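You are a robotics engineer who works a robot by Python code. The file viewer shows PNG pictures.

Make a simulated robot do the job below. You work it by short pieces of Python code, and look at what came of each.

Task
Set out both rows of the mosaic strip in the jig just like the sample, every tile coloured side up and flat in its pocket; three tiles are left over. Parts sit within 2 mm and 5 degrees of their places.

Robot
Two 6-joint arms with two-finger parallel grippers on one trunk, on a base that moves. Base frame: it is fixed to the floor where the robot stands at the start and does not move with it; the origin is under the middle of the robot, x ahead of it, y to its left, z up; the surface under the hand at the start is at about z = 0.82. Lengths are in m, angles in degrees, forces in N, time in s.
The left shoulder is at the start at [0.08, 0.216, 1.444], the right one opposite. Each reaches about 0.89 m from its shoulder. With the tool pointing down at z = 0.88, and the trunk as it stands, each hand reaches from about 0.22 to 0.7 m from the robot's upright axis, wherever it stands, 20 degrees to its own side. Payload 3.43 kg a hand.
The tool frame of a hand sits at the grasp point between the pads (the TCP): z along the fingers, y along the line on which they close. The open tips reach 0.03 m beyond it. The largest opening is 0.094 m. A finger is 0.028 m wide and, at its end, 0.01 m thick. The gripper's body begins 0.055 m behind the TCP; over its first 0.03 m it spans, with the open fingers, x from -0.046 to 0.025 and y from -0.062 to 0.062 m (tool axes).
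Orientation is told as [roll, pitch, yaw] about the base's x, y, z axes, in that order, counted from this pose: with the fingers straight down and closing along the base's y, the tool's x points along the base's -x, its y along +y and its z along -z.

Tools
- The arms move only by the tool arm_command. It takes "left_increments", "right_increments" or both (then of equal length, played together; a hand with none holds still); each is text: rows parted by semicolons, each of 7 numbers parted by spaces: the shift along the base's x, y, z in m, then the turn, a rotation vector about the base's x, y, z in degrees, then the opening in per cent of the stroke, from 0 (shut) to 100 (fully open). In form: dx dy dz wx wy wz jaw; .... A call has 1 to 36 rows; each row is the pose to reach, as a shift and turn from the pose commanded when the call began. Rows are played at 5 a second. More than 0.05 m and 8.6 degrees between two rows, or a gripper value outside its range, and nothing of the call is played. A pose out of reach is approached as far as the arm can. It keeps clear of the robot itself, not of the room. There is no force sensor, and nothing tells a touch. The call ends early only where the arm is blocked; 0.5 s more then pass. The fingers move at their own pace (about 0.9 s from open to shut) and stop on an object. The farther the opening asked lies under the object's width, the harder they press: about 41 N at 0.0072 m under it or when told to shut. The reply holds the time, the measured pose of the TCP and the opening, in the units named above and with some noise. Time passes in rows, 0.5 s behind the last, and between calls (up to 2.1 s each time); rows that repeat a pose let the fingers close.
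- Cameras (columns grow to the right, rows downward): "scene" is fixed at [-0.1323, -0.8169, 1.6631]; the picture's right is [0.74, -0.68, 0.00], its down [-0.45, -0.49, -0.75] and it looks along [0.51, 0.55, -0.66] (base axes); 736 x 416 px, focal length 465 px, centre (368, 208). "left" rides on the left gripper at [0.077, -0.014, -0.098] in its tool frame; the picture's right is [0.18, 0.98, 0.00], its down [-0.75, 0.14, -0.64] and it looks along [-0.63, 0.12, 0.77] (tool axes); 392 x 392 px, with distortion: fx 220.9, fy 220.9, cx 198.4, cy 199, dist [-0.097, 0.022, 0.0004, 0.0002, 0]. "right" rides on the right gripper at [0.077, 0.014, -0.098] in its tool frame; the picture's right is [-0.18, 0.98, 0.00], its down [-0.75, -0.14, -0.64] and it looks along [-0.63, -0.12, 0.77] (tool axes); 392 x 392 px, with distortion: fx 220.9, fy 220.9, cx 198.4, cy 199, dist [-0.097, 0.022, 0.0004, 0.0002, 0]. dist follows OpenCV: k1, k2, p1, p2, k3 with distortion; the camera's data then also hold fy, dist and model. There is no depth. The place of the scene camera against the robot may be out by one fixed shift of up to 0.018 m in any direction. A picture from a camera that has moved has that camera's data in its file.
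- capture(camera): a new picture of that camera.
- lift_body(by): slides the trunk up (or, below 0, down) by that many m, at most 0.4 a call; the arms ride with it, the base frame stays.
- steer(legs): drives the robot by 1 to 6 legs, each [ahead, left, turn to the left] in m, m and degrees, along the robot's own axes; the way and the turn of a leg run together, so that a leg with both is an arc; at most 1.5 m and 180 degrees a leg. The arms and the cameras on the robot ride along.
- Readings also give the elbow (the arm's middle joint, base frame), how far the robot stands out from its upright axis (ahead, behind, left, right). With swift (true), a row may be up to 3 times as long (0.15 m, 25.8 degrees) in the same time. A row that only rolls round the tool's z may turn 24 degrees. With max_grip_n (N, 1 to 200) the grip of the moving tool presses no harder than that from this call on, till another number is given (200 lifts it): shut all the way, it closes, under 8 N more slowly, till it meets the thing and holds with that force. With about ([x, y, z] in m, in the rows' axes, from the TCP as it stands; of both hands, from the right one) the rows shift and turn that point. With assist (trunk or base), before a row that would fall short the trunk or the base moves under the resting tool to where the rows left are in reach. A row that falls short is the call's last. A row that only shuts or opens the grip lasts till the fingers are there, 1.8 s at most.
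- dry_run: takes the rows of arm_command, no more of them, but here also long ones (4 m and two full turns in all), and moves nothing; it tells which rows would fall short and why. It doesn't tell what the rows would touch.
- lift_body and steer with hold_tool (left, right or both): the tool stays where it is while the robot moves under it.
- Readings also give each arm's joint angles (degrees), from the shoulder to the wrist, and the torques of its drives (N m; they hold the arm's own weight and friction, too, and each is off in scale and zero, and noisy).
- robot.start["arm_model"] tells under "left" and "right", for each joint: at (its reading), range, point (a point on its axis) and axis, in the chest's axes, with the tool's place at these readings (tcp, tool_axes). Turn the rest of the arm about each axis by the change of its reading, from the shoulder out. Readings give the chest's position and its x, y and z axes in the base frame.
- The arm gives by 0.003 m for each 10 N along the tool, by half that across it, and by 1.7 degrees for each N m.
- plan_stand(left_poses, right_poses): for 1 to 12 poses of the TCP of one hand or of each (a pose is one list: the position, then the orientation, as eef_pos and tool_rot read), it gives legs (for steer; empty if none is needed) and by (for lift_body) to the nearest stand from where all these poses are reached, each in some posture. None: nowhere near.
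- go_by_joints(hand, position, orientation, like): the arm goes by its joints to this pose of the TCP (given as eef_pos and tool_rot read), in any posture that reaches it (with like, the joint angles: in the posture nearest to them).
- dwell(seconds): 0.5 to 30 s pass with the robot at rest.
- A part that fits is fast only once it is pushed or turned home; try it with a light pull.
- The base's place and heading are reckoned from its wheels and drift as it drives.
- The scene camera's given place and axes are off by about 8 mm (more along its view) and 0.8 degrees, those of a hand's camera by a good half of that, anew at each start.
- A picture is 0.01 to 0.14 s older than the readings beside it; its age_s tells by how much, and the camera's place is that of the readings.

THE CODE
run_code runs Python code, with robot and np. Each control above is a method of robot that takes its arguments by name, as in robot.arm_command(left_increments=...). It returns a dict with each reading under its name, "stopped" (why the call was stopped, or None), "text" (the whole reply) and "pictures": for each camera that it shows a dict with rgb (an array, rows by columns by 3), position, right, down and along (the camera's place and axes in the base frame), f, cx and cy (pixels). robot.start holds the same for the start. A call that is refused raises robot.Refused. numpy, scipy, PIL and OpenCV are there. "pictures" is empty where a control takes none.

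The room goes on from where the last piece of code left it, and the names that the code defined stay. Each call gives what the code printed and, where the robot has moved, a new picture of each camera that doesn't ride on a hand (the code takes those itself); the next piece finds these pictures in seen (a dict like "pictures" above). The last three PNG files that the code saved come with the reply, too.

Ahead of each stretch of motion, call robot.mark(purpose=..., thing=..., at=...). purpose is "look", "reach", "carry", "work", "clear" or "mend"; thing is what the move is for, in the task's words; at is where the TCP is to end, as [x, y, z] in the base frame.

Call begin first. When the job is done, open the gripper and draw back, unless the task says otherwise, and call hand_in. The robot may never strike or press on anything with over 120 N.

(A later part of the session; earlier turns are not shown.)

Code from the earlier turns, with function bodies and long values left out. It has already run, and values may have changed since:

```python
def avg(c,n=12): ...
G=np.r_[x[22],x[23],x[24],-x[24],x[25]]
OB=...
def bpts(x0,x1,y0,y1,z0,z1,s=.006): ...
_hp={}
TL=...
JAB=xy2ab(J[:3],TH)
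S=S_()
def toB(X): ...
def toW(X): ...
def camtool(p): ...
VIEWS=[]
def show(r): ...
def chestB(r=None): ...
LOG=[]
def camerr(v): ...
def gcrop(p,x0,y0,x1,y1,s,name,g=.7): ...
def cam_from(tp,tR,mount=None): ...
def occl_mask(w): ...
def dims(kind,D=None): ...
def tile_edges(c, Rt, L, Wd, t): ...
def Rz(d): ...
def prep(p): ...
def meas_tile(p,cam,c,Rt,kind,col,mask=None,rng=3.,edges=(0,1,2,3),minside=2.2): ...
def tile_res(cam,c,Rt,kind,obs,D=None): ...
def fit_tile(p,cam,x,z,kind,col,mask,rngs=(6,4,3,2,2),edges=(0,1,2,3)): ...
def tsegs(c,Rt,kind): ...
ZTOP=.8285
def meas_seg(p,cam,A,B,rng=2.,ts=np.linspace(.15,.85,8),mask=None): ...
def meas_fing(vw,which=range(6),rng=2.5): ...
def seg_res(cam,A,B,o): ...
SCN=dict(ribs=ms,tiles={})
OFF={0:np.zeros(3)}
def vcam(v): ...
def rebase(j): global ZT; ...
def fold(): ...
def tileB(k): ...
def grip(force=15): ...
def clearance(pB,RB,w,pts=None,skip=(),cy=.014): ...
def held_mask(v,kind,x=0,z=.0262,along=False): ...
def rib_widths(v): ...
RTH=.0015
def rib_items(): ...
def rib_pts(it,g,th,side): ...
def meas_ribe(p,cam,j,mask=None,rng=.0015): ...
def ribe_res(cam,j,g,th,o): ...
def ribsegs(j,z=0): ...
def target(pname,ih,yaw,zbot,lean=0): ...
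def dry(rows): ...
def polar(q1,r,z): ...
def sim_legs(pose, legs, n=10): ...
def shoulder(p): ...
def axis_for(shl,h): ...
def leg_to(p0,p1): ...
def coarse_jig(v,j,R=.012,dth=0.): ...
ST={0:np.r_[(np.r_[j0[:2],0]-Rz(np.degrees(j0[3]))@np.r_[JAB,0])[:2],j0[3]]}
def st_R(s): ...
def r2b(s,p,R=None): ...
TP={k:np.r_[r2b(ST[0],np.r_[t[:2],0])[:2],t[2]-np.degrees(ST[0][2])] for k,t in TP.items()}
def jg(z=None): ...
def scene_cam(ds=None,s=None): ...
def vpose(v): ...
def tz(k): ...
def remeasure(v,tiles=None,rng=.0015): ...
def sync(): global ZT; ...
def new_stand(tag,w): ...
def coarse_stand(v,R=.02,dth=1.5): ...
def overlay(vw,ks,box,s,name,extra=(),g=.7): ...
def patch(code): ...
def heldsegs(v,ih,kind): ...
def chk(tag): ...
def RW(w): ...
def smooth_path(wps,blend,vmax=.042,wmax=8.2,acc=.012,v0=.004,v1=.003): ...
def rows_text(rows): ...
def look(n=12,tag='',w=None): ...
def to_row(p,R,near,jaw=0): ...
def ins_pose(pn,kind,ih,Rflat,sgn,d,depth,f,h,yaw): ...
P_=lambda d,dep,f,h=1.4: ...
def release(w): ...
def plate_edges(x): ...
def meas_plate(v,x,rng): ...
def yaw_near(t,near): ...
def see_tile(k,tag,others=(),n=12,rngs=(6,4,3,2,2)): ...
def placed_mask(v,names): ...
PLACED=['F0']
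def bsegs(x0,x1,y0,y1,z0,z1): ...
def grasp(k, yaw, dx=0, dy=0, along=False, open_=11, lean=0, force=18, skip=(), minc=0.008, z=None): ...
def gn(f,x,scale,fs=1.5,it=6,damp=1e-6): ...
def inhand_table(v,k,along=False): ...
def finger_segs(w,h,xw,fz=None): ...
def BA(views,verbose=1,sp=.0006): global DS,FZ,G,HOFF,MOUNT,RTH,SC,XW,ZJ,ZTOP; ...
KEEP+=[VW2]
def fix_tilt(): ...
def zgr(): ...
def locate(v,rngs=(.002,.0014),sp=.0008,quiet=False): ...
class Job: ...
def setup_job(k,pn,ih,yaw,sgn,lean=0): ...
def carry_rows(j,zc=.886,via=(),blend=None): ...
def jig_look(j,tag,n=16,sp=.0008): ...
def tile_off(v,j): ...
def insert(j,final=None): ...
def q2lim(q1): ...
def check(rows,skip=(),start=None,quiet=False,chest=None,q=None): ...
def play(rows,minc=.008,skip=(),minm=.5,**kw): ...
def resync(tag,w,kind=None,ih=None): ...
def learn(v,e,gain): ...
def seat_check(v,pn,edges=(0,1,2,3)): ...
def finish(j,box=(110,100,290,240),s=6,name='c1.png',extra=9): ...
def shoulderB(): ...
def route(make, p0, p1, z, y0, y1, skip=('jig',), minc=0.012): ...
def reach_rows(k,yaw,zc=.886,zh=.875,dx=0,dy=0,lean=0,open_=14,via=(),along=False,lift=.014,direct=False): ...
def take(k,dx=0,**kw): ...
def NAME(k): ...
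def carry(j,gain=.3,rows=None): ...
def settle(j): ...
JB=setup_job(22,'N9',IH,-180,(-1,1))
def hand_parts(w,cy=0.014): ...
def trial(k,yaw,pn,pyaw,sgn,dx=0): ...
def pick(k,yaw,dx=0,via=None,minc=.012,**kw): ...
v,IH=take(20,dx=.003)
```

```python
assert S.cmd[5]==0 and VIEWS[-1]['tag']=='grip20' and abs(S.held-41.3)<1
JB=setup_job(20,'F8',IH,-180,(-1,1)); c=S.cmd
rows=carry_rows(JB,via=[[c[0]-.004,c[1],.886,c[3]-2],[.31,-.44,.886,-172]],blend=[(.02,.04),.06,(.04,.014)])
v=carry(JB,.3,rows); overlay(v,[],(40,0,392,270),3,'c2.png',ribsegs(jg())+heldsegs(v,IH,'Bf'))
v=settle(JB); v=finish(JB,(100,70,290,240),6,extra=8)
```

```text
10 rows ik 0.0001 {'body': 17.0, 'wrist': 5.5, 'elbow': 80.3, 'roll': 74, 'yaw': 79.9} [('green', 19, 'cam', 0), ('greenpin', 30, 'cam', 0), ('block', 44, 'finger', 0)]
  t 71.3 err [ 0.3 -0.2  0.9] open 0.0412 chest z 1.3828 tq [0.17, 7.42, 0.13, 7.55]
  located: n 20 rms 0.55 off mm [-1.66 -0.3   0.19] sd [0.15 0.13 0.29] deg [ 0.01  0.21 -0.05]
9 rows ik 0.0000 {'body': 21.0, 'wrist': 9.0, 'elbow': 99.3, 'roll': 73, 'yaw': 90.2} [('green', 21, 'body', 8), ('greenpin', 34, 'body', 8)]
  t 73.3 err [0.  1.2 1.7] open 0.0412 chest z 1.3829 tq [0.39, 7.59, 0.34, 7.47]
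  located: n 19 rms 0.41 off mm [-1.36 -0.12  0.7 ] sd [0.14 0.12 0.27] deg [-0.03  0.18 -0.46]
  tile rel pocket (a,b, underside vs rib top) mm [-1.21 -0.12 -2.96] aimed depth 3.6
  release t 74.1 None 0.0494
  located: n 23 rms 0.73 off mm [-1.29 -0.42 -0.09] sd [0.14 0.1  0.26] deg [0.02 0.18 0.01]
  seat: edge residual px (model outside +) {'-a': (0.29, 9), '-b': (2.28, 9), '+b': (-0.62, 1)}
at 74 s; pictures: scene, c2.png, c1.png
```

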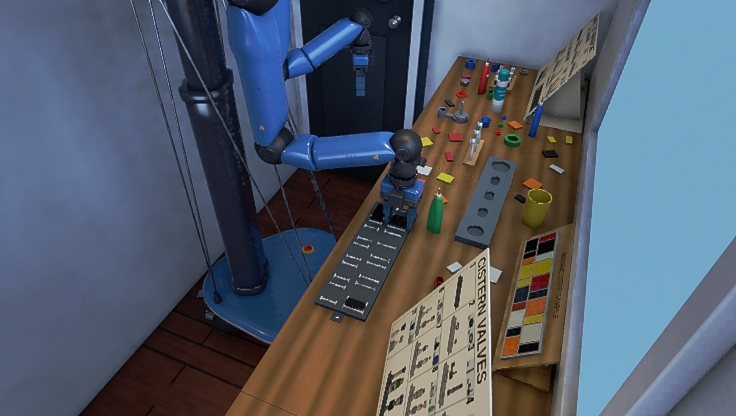

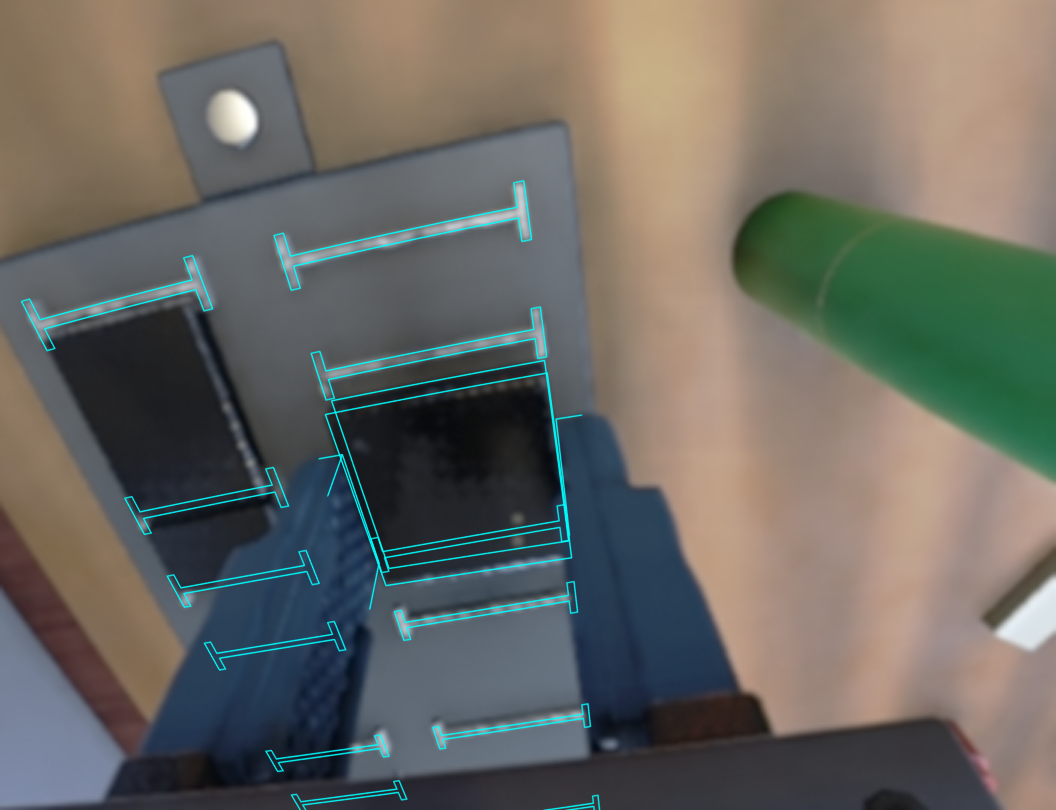

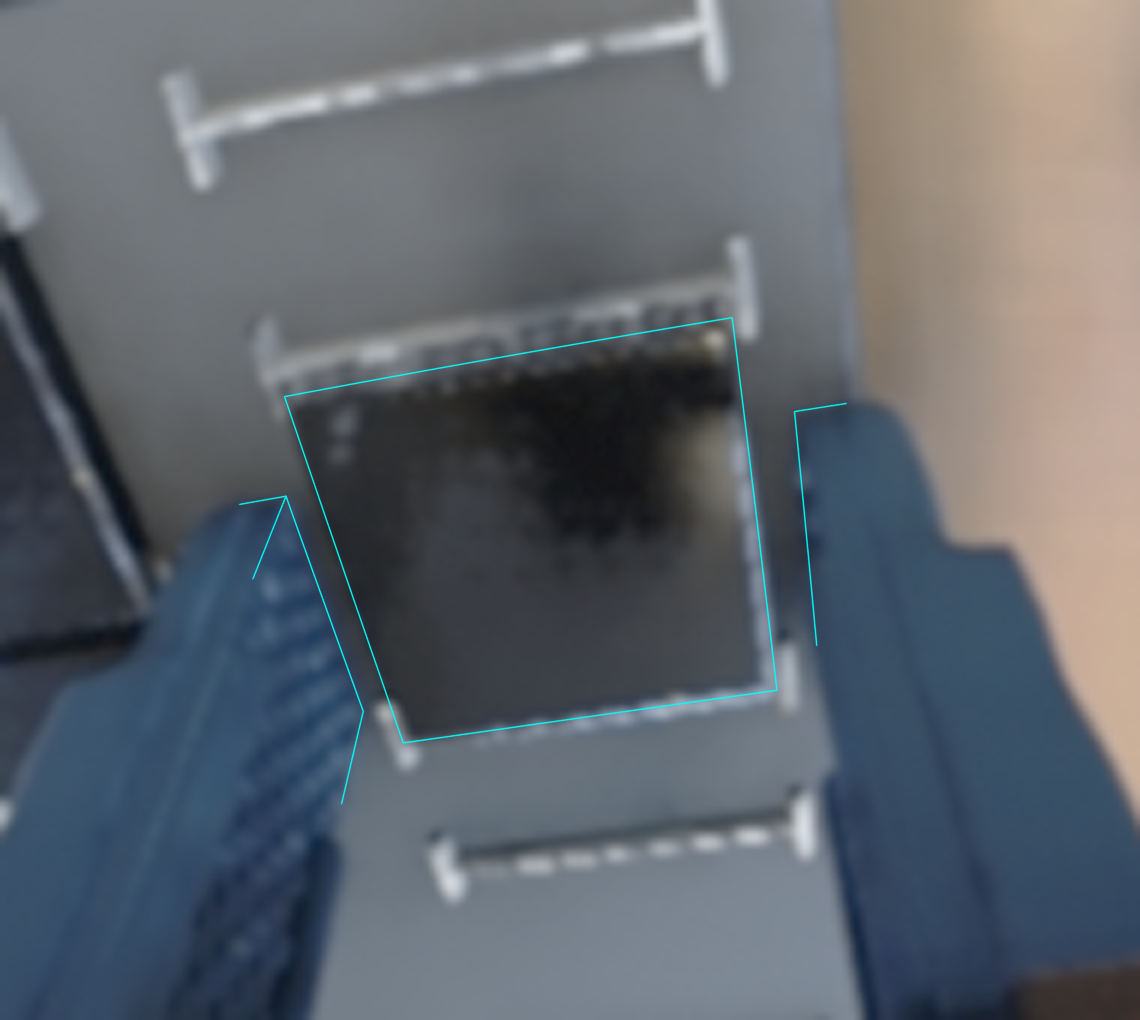

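```python
def clearance(pB,RB,w,pts=None,skip=(),cy=.014):
    held=w<=.0201; w=S.held/1e3 if held else w; key=(round(w,3),held)
    if key not in _hp:
        H=hand_parts(key[0])
        if held: H['tile']=(bpts(-.025,.025,-w/2,w/2,.026,.034),0)
        _hp[key]=H
    parts={k:(pB+v@RB.T,r) for k,(v,r) in _hp[key].items()}
    if pts is not None: parts['fore']=(np.linspace(pts[3],pts[5],12),.05); parts['upper']=(np.linspace(pts[1],pts[3],10),.065)
    allp=np.concatenate([v for v,r in parts.values()]); rad=np.concatenate([np.full(len(v),r) for v,r in parts.values()]); idx=np.cumsum([0]+[len(v) for v,r in parts.values()]); out=[]
    for n,f in OB.items():
        if n in skip: continue
        if f(allp[::40]).min()>.25: continue
        d=np.minimum.reduceat(f(allp)-rad,idx[:-1]); out+=[(c,n,k) for c,k in zip(d,parts)]
    out.sort(); return out or [(1,'','')]
_hp.clear()
# views since the stop: own offset group (stand 2 = same place)
def regroup(first_tag):
    s=S.stand; ST[s+1]=ST[s].copy(); OFF[s+1]=np.zeros(3); i=[w['tag'] for w in VIEWS].index(first_tag)
    for w in VIEWS[i:]: w['stand']=s+1
    S.stand=s+1
def raw_align(views):
    # give these views the aims that the present estimate of the aim implies
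    for w in views:
        sh=S.BM@(ACC-w['acc']); w['cp']=w['cp']+sh; w['d'][:3]-=sh; w['acc']=ACC.copy()
tags={w['tag']:w for w in VIEWS}
ACC=np.zeros(3); 
for t,g,e_ in(('short',0,0),('hoverN8',.55,[-1.39,-.8,.56]),('hoverN9',.35,[-.42,-.84,-.28]),('hoverF8',.3,[-1.66,-.3,.19])):
    ACC=ACC+g*np.array(e_)/1e3; tags[t]['acc']=ACC.copy()
regroup('short'); G2=[tags[t] for t in('short','hoverN8','hoverN9','hoverF8')]; raw_align(G2); KEEP+=G2
def learn(v,e,gain):
    global ACC
    S.cmd[:3]+=gain*e; v['cp']=v['cp']+S.BM@(gain*e); v['d'][:3]-=S.BM@(gain*e); ACC=ACC+gain*e; v['acc']=ACC.copy(); G2.append(v); KEEP.append(v)
def refit(verbose=2):
    raw_align(G2); c=S.cmd.copy(); BA(KEEP,verbose); print('aim shifted',((S.cmd-c)[:3]*1e3).round(2),(S.cmd-c)[3].round(2))
refit()
vw=tags['hover20']; 
for k in(18,19):
    x,obs,rms=fit_tile(vw,vcam(vw),TP[k],ZTOP,TL[k][1],'white',vw['mask'],(8,6,4,3,2)); print(k,x,len(obs),rms)
    if x is not None: TP[k]=x
overlay(vw,[18,19],(200,160,392,280),6,'c1.png')
via=[[.30,-.45,.888,-182],[.285,-.57,.888,-186]]
rows=reach_rows(18,yaw_near(TP[18][2]+90,-190),via=via); check(rows,('jig',)); print(dry(rows))
```

```text
mount [ 3.78  0.21 11.24  5.7  -2.05 -8.04] g [ 22.5   44.04   9.01 -53.98   1.79] z [826.08 834.88] dim [19.52 31.84 42.09  6.45] fing [ 0.84 13.76 29.49] S1 [  8.75  -4.54 446.61] off1 [ 0.   -0.   -0.06] S2 [  8.1   -4.55 448.1 ] off2 [ 0.1   1.05 -0.14]
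    inF0f [ 0.03 -0.6   1.33] [0.03 0.03 0.02]
    way2 [0.72 0.64 0.02] [-0.13 -0.18 -0.14]
    short [ 1.07  0.66 -0.3 ] [-0.   -0.02  0.  ]
    hoverN8 [-0.1   0.11  0.33] [-0.19 -0.15 -0.03]
    hoverN9 [ 0.14 -0.33 -0.24] [-0.08 -0.    0.03]
    hoverF8 [-1.15 -0.14  0.21] [-0.08  0.19 -0.04]
{}
aim shifted [ 0.43 -0.1  -0.14] -0.11
18 None 0 None
19 [  0.29727  -0.60574 -33.60256] 20 0.15738574789468981
11 rows ik 0.0000 {'body': 19.3, 'wrist': 4.9, 'elbow': 37.8, 'roll': 73, 'yaw': 77.7} [('sample', 16, 'finger', 10), ('greenpin', 19, 'cam', 4), ('green', 21, 'body', 0)]
every row is in reach
at 74 s; pictures: scene, c1.png
```

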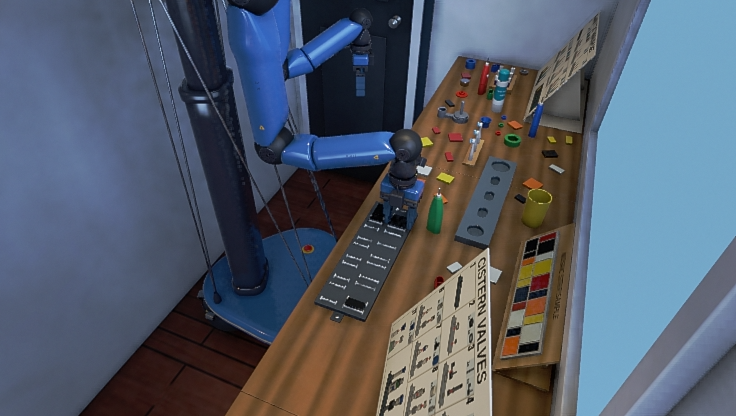

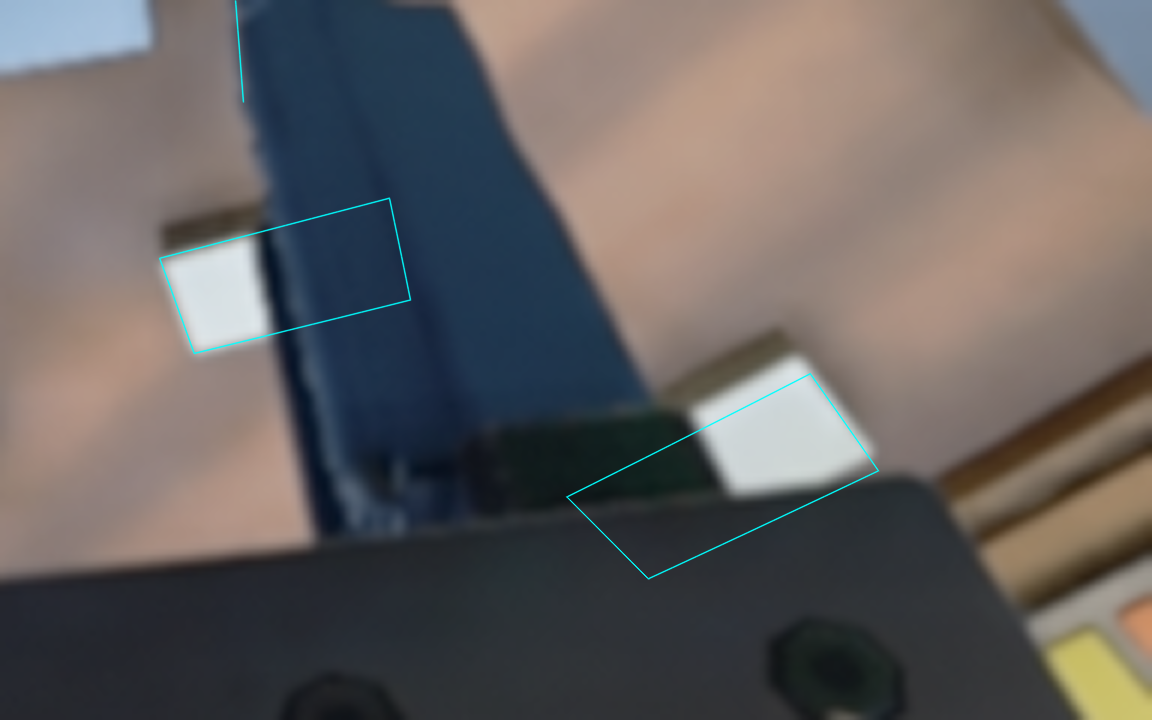

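```python
TP[18]=np.array([.311,-.691,80.])
v=pick(18,-190,via=[[.295,-.45,.888,-182],[.28,-.57,.888,-186]]); overlay(v,[18,19],(0,0,392,392),3,'c1.png')
```

```text
11 rows ik 0.0001 {'body': 19.1, 'wrist': 4.9, 'elbow': 40.5, 'roll': 73, 'yaw': 77.0} [('sample', 20, 'finger', 10), ('green', 21, 'body', 0), ('greenpin', 21, 'cam', 4)]
  t 76.9 err [-0.1 -1.1  2.2] open 0.0464 chest z 1.3828 tq [0.02, 19.93, 0.08, 7.35]
  tile 18 ('white', 'Bn') moved mm [ 0.3 -0.9] deg 1.5 n 38 rms 0.19
at 77 s; pictures: scene, c1.png
```

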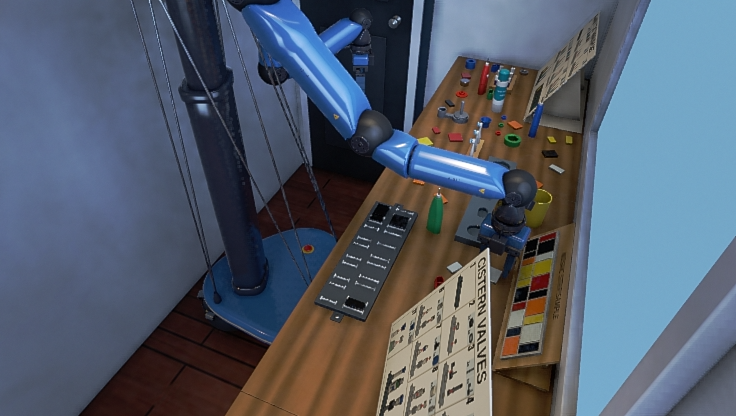

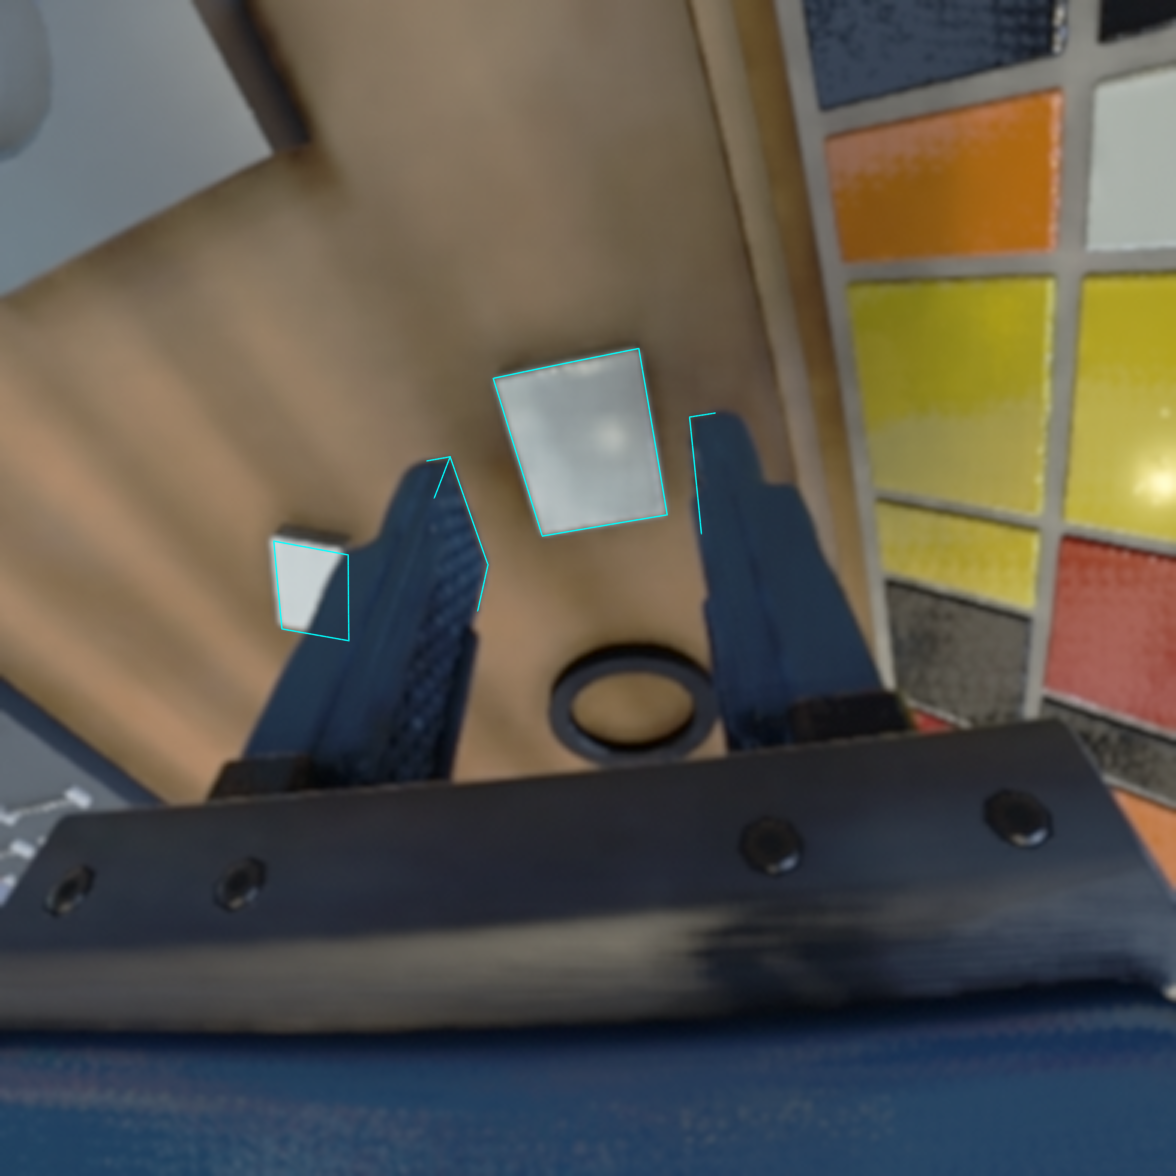

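```python
v,IH=take(18); overlay(v,[],(110,80,280,240),4,'c3.png',heldsegs(v,IH,'Bn'))
def best_job(k,pn,ih,yaw,sas=(-1,1),sbs=(-1,1),lean=0):
    best=None
    for sa in sas:
        for sb in sbs:
            j=setup_job(k,pn,ih,yaw,(sa,sb),lean); top=j.pose(-1,-7,1); top[2]=max(.886,top[2])
            q0=np.array(S.r['right_joint angles']); sh=shoulderB(); az=np.degrees(np.arctan2(*(top[:2]-sh[:2])[::-1])); hd=np.degrees(np.arctan2(chestB()[1][1,0],chestB()[1][0,0]))
            q0=np.array([hd-az,10,0,90,0,-100,(az-yaw+180)%360-180])
            e,c,_=check([top,j.pose(1,1,1),j.pose(0,3.6,0)],('jig',),start=top,quiet=True,q=q0); sc=min(min(S.marg.values()),c*400) if e<.002 else -9
            if best is None or sc>best[0]+.01: best=(sc,j)
    print('  corner',best[1].sgn,round(best[0],1)); return best[1]
JB=best_job(18,'N2',IH,-180); c=S.cmd
rows=carry_rows(JB,via=[[c[0]-.003,c[1]+.006,.89,c[3]],[.275,-.57,.89,-186]],blend=[(.02,.04),.08,(.04,.014)])
v=carry(JB,.25,rows); overlay(v,[],(40,0,392,270),3,'c2.png',ribsegs(jg())+heldsegs(v,IH,'Bn'))
v=settle(JB); v=finish(JB,(100,70,290,240),6,extra=8)
```

```text
3 rows ik 0.0001 {'body': 59.6, 'wrist': 25.8, 'elbow': 34.5, 'roll': 74, 'yaw': 81.4} [('sample', 14, 'finger', 2), ('block', 51, 'finger', 2)]
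  t 78.6 err [ 0.  -2.6  2.3] open 0.0542 chest z 1.3828 tq [-0.06, 20.81, 0.76, 8.37]
  grip t 81.0 stop None open 0.0313 err [ 1.  -2.1  1.4]
  in hand [-1.35  0.   27.  ] (-0.21, 26, 0.34, [0.0, -0.32, -0.35])
  corner (1, -1) 3.5
12 rows ik 0.0001 {'body': 5.0, 'wrist': 3.4, 'elbow': 36.1, 'roll': 75, 'yaw': 56.0} [('sample', 21, 'finger', 0), ('rtube', 23, 'tile', 5), ('block', 45, 'tile', 0)]
  t 83.7 err [-1.4 -1.9  1.3] open 0.0313 chest z 1.3828 tq [-0.78, 7.49, 0.63, 7.01]
  located: n 58 rms 0.80 off mm [-1.22 -1.    0.5 ] sd [0.09 0.11 0.17] deg [-0.1  -0.09 -0.2 ]
9 rows ik 0.0001 {'body': 3.5, 'wrist': 5.5, 'elbow': 102.1, 'roll': 110, 'yaw': 53.0} [('board1', 96, 'finger', 8)]
  t 85.7 err [ 0.8 -1.3  1.6] open 0.0313 chest z 1.3834 tq [-0.43, 6.97, 0.54, 7.77]
  located: n 43 rms 0.60 off mm [ 0.13 -0.38  0.75] sd [0.08 0.11 0.18] deg [ 0.03  0.03 -0.09]
  tile rel pocket (a,b, underside vs rib top) mm [ 0.3  -0.22 -2.97] aimed depth 3.6
  release t 86.8 None 0.0419
  located: n 52 rms 0.64 off mm [ 0.42 -1.3  -0.25] sd [0.08 0.09 0.16] deg [ 0.01  0.23 -0.02]
  seat: edge residual px (model outside +) {'-a': (-1.12, 9), '-b': (-0.65, 9), '+a': (0.26, 9), '+b': (-2.34, 1)}
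at 87 s; pictures: scene, c3.png, c2.png, c1.png
```

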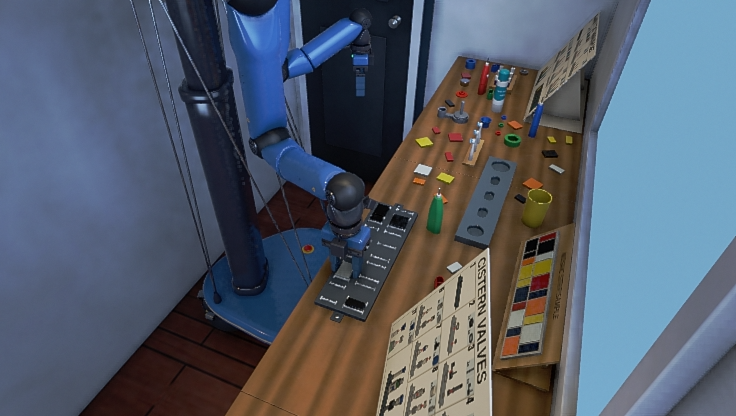

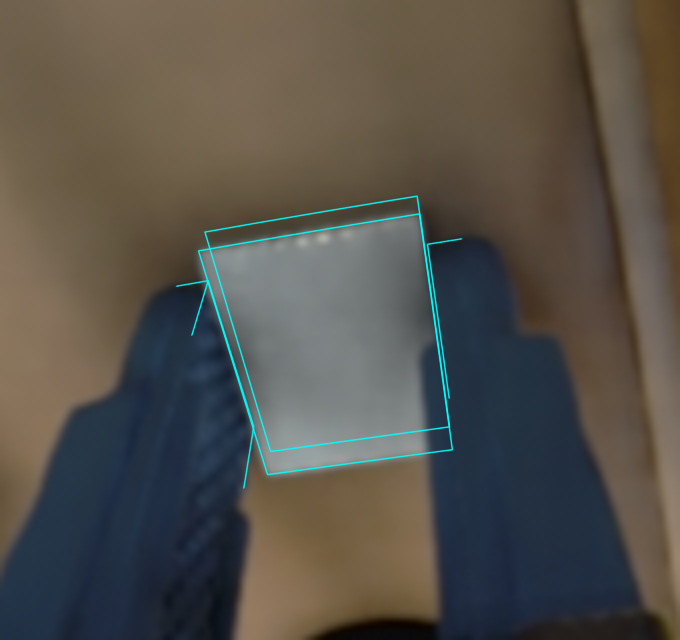

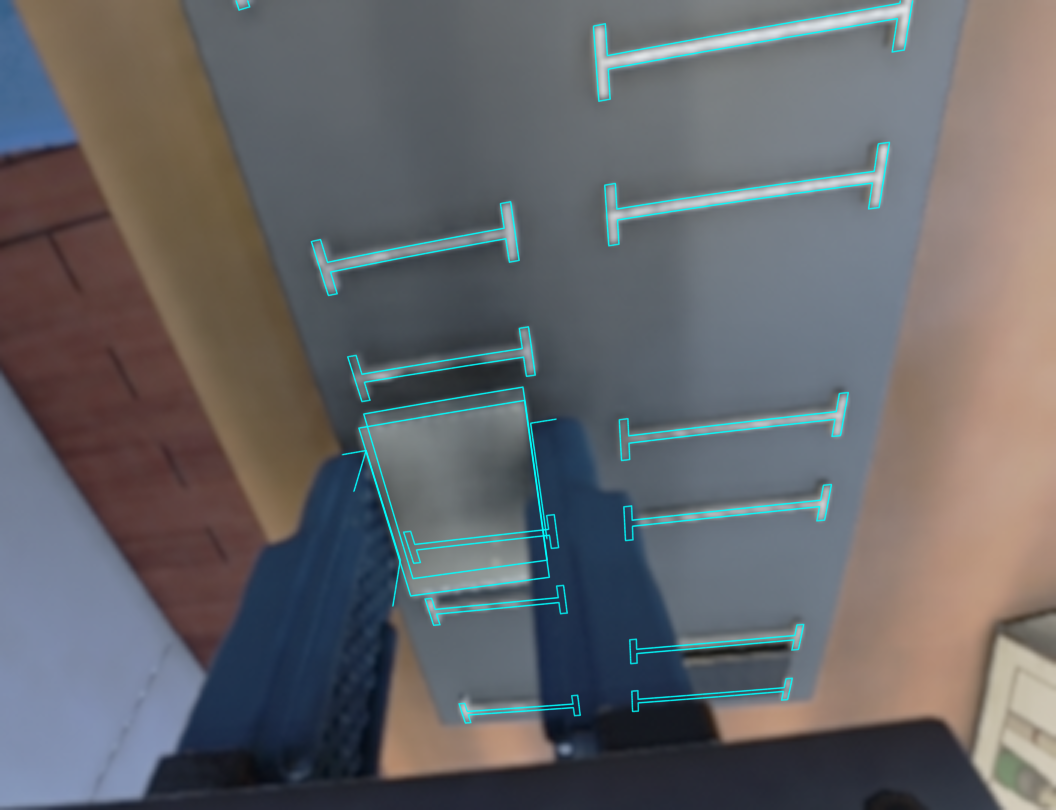

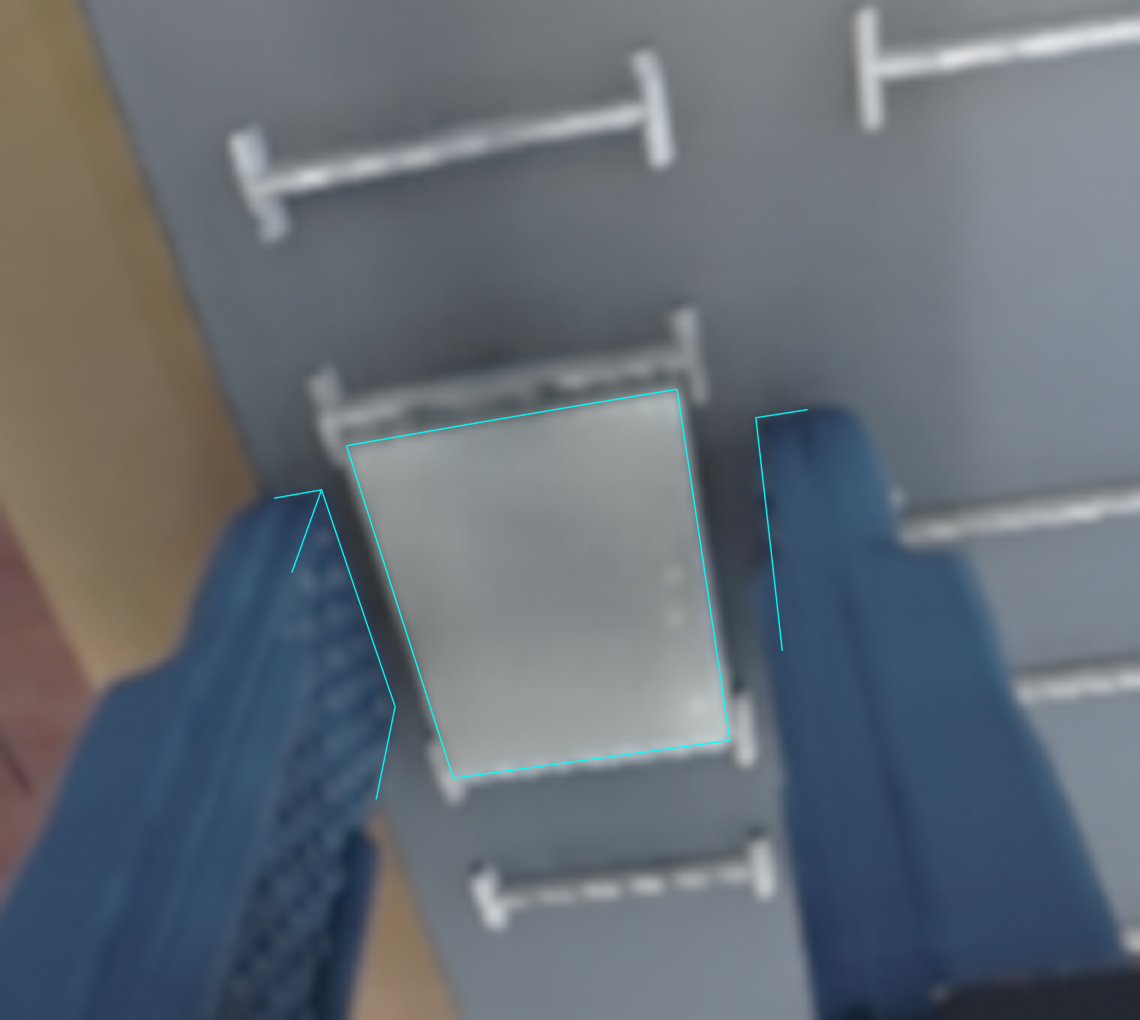

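```python
import inspect
print({k:(TL[k][:2],TP[k].round(3)) for k in TP if not isinstance(k,str)})
print(PLACED, S.cmd, shoulderB())
for yaw in(-61,-241):
    try: trial(6,yaw,'F9',-180,(-1,1),dx=-.0035)
    except Exception as e: print('err',e)
p=avg('scene',6); gcrop(p,150,60,736,416,2,'c1.png',.8)
print(list(OB))
```

```text
{1: (('black', 'Sf'), array([  0.55 ,  -0.366, -35.632])), 2: (('orange', 'Sn'), array([ 0.576, -0.43 , 92.084])), 3: (('white', 'Bf'), array([ 0.632, -0.424, 87.118])), 4: (('yellow', 'Bn'), array([  0.621,  -0.495, -11.778])), 5: (('orange', 'Sf'), array([ 0.528, -0.507, 49.196])), 6: (('red', 'Sf'), array([ 0.732, -0.477, 29.004])), 7: (('yellow', 'Bf'), array([ 0.782, -0.385, 35.   ])), 8: (('red', 'Bf'), array([ 0.847, -0.469, 22.691])), 9: (('red', 'Sn'), array([ 0.86 , -0.4  , 45.892])), 10: (('black', 'Sf'), array([ 1.057, -0.393, 41.736])), 11: (('orange', 'Bn'), array([  1.002,  -0.636, 138.865])), 12: (('yellow', 'Sn'), array([ 0.957, -0.761, 25.469])), 13: (('yellow', 'Sf'), array([ 0.978, -0.813,  5.523])), 14: (('black', 'Bn'), array([ 0.874, -0.764, 26.   ])), 15: (('white', 'Sf'), array([ 0.798, -0.793, 62.168])), 16: (('orange', 'Bf'), array([ 0.694, -0.737, 60.857])), 17: (('black', 'Sn'), array([ 0.618, -0.714, 62.743])), 18: (('white', 'Bn'), array([   0.311,   -0.692, -278.519])), 19: (('white', 'Sn'), array([  0.297,  -0.606, -33.603])), 20: (('black', 'Bf'), array([   0.313,   -0.537, -220.418])), 21: (('black', 'Sn'), array([ -0.008,  -0.383, -43.604])), 22: (('black', 'Bn'), array([ -0.051,  -0.457, 130.963])), 23: (('red', 'Bn'), array([ 1.298, -0.388, 20.   ]))}
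['F0', 'N8', 'N9', 'F8', 'N2'] [   0.18098   -0.3794     0.86461 -180.         0.        39.3        0.     ] [ 0.33095 -0.12339  1.3836 ]
yaw -61
19 rows ik 0.0001 {'body': 1.8, 'wrist': 5.4, 'elbow': 53.7, 'roll': 112, 'yaw': 52.9} [('rack', 22, 'finger', 18), ('heads', 35, 'finger', 18), ('green', 40, 'back', 8)]
1 rows ik 0.0000 {'body': 74.9, 'wrist': 23.7, 'elbow': 49.4, 'roll': 152, 'yaw': 81.9} [('heads', 16, 'back', 0), ('rack', 20, 'finger', 0)]
18 rows ik 0.0000 {'body': 27.0, 'wrist': 7.8, 'elbow': 50.4, 'roll': 68, 'yaw': 81.9} [('rack', 18, 'tile', 0), ('green', 20, 'body', 15), ('heads', 21, 'back', 0)]
yaw -241
17 rows ik 0.1440 {'body': 1.7, 'wrist': 5.4, 'elbow': 51.6, 'roll': 0, 'yaw': 52.9} [('rack', 16, 'finger', 16), ('heads', 28, 'finger', 16), ('green', 32, 'body', 7)]
1 rows ik 0.1440 {'body': 76.3, 'wrist': 24.7, 'elbow': 47.0, 'roll': 0, 'yaw': 82.2} [('rack', 13, 'finger', 0), ('heads', 21, 'body', 0)]
12 rows ik 0.1419 {'body': 27.0, 'wrist': 10.2, 'elbow': 48.0, 'roll': 0, 'yaw': 82.2} [('rack', 12, 'tile', 0), ('heads', 19, 'tile', 0), ('green', 22, 'body', 9)]
['green', 'greenpin', 'blue', 'bluepin', 'red', 'spray', 'cup', 'rack', 'heads', 'block', 'valve', 'vpin', 'varm', 'ring', 'funnel', 'cap1', 'cap2', 'cap3', 'disc', 'steel', 'gtube', 'rack2', 'rtube', 'board1', 'board2', 'sample', 'wall', 'sill', 'jamb', 'endwall', 'lwall', 'jig']
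at 87 s; pictures: c1.png
```

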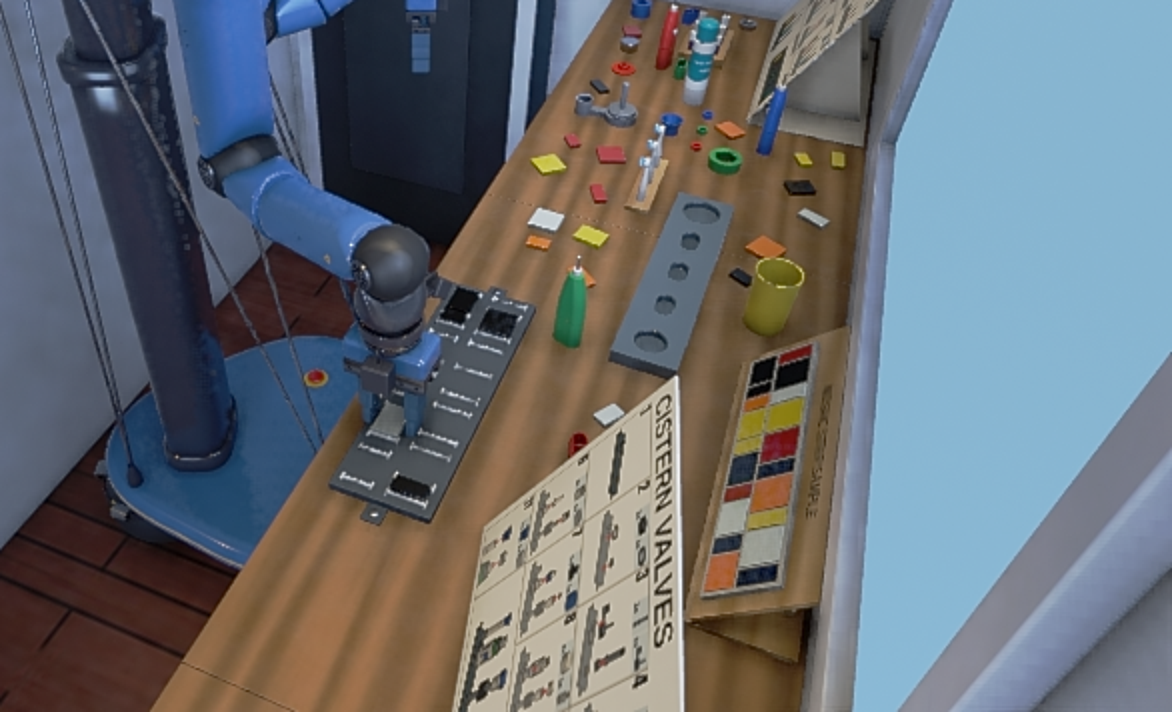

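```python
v=pick(6,-61,dx=-.0035)
overlay(v,[6],(60,60,340,300),4,'c1.png')
```

```text
19 rows ik 0.0000 {'body': 3.2, 'wrist': 5.4, 'elbow': 53.7, 'roll': 112, 'yaw': 52.9} [('rack', 22, 'finger', 18), ('green', 25, 'body', 7), ('heads', 35, 'finger', 18)]
  t 91.2 err [ 1.6 -1.1  1.4] open 0.0552 chest z 1.3836 tq [-0.64, 18.12, 0.52, 7.84]
  tile 6 ('red', 'Sf') moved mm [-0.9 -0.1] deg -2.1 n 45 rms 0.39
at 91 s; pictures: scene, c1.png
```

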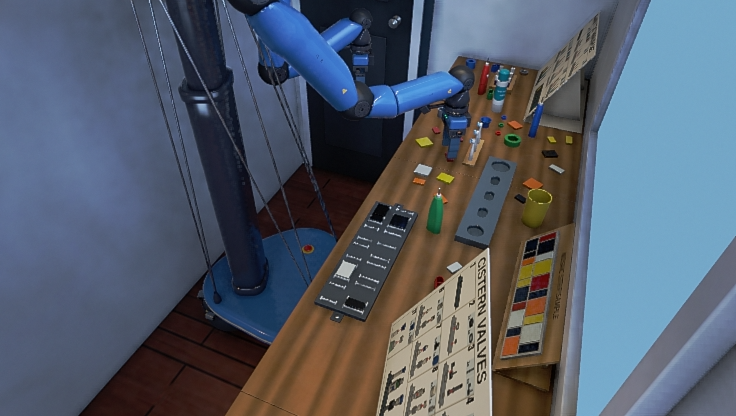

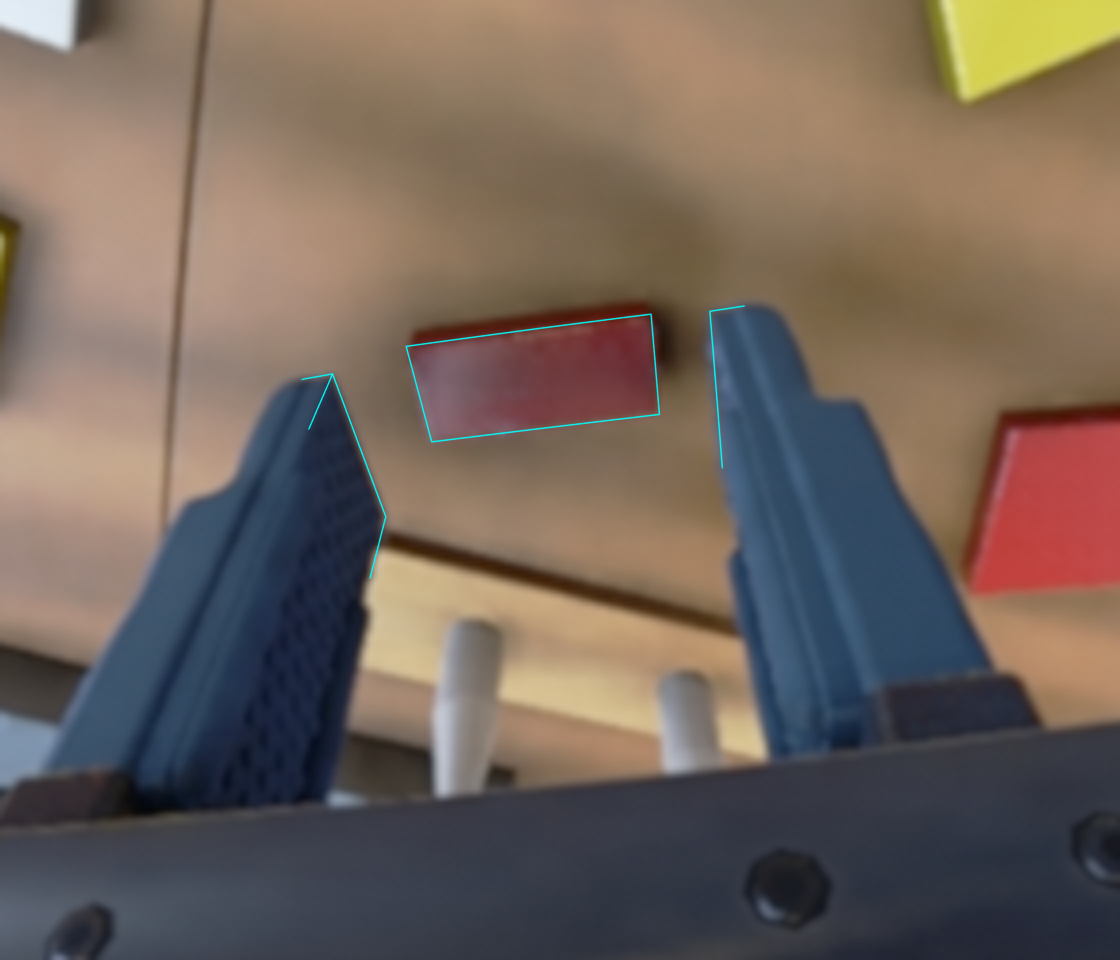

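```python
print([((toB(r['right_eef_pos'])-c[:3])*1e3).round(1) for c,r in LOG[-12:]])
v,IH=take(6,dx=-.0035)
overlay(v,[],(60,60,340,300),4,'c1.png',extra=heldsegs(v,IH,'Sf'))
```

```text
[array([ 0.5, -0.9, -1.5]), array([ 0.7, -1. , -1.3]), array([ 0.2, -1.2,  0.9]), array([-0.1,  0.2,  1.7]), array([-0.8, -0.5,  0.7]), array([-0.1, -1.1,  2.2]), array([ 0. , -2.6,  2.3]), array([ 1. , -2.1,  1.4]), array([-1.4, -1.9,  1.3]), array([ 0.8, -1.3,  1.6]), array([ 1.2, -1.3, -0.9]), array([ 1.6, -1.1,  1.4])]
3 rows ik 0.0000 {'body': 74.6, 'wrist': 20.2, 'elbow': 49.6, 'roll': 150, 'yaw': 82.0} [('heads', 16, 'back', 2), ('rack', 21, 'finger', 0)]
  t 92.4 err [ 0.8  0.3 -1.3] open 0.0541 chest z 1.3836 tq [0.05, 18.31, 0.46, 7.79]
  grip t 93.9 stop None open 0.0411 err [ 0.9  0.  -1.6]
  in hand [-4.71  0.   27.  ] (0.52, 25, 0.47, [0.3, -0.39, -0.02])
at 94 s; pictures: scene, c1.png
```

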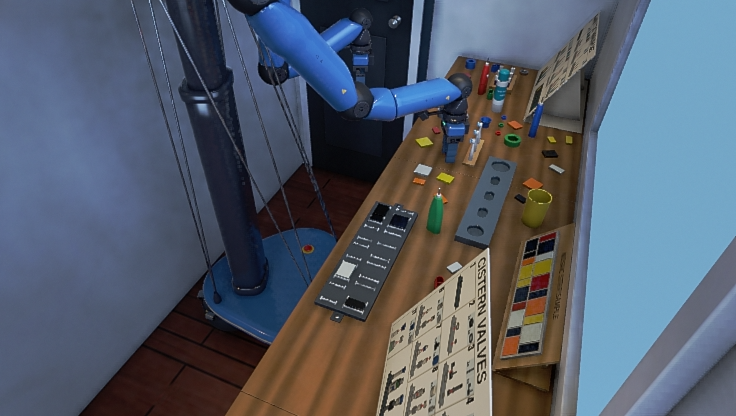

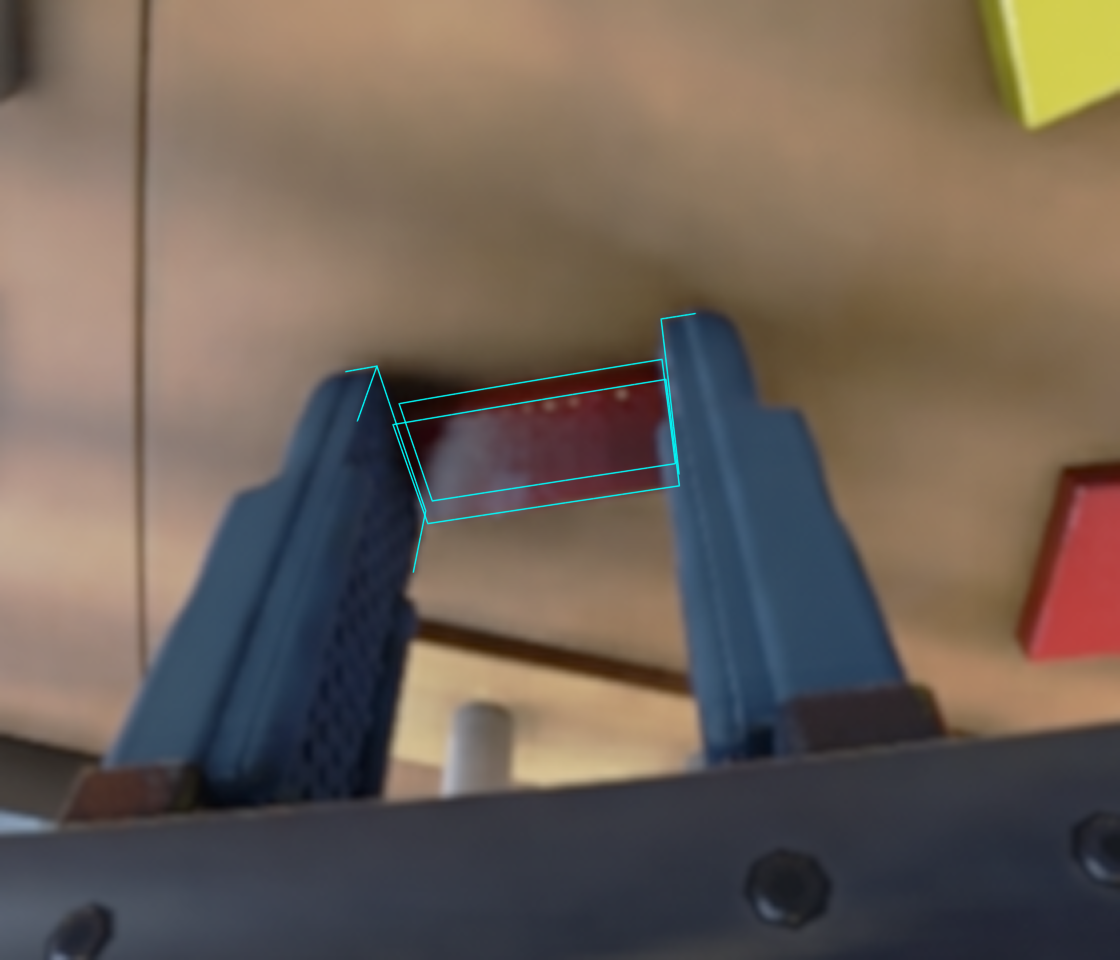

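```python
JB=best_job(6,'F9',IH,-180,sas=(-1,))
v=carry(JB,.25)
print(tile_off(v,JB).round(2))
overlay(v,[],(60,60,340,300),4,'c1.png',extra=heldsegs(v,IH,'Sf')+ribsegs(jg()))
```

```text
corner (-1, 1) 8.4
18 rows ik 0.0001 {'body': 27.2, 'wrist': 7.8, 'elbow': 50.7, 'roll': 68, 'yaw': 82.0} [('rack', 19, 'tile', 0), ('green', 20, 'body', 15), ('heads', 21, 'back', 0)]
  t 97.8 err [ 0.1 -2.   1.4] open 0.0411 chest z 1.3836 tq [-0.17, 7.57, 0.38, 7.3]
  located: n 1 rms 0.23 off mm [-0.01 -0.38 -0.24] sd [0.76 0.58 0.71] deg [ 0.07  0.28 -0.09]
Traceback (most recent call last):
  File "code77", line 2, in <module>
    v=carry(JB,.25)
  File "code61", line 38, in carry
    v,e=jig_look(j,'hover'+j.pn); assert len(v['ribe'])>=10 and np.abs(e).max()<.003; learn(v,e,gain); j.corr=-.2*e*(1-gain); return v
                                         ^^^^^^^^^^^^^^^^^^^^^^^^^^^^^^^^^^^^^^^^^^^
AssertionError
at 98 s; pictures: scene
```

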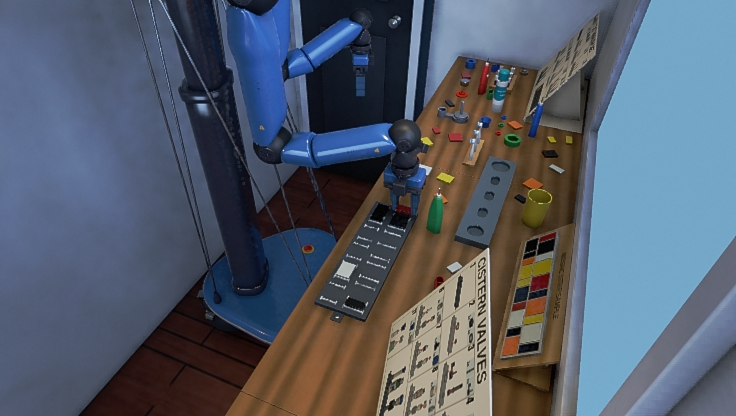

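```python
v=VIEWS[-1]
overlay(v,['F8','N9'],(60,60,340,300),4,'c1.png',extra=heldsegs(v,IH,'Sf')+ribsegs(jg()),g=.55)
gcrop(v,60,60,340,300,4,'c2.png',.55)
print(G,RTH,JAB)
```

```text
[ 0.0225   0.04404  0.00901 -0.00901 -0.05398] 0.0017883004384217397 [ 0.08943 -0.40608]
at 98 s; pictures: c1.png, c2.png
```

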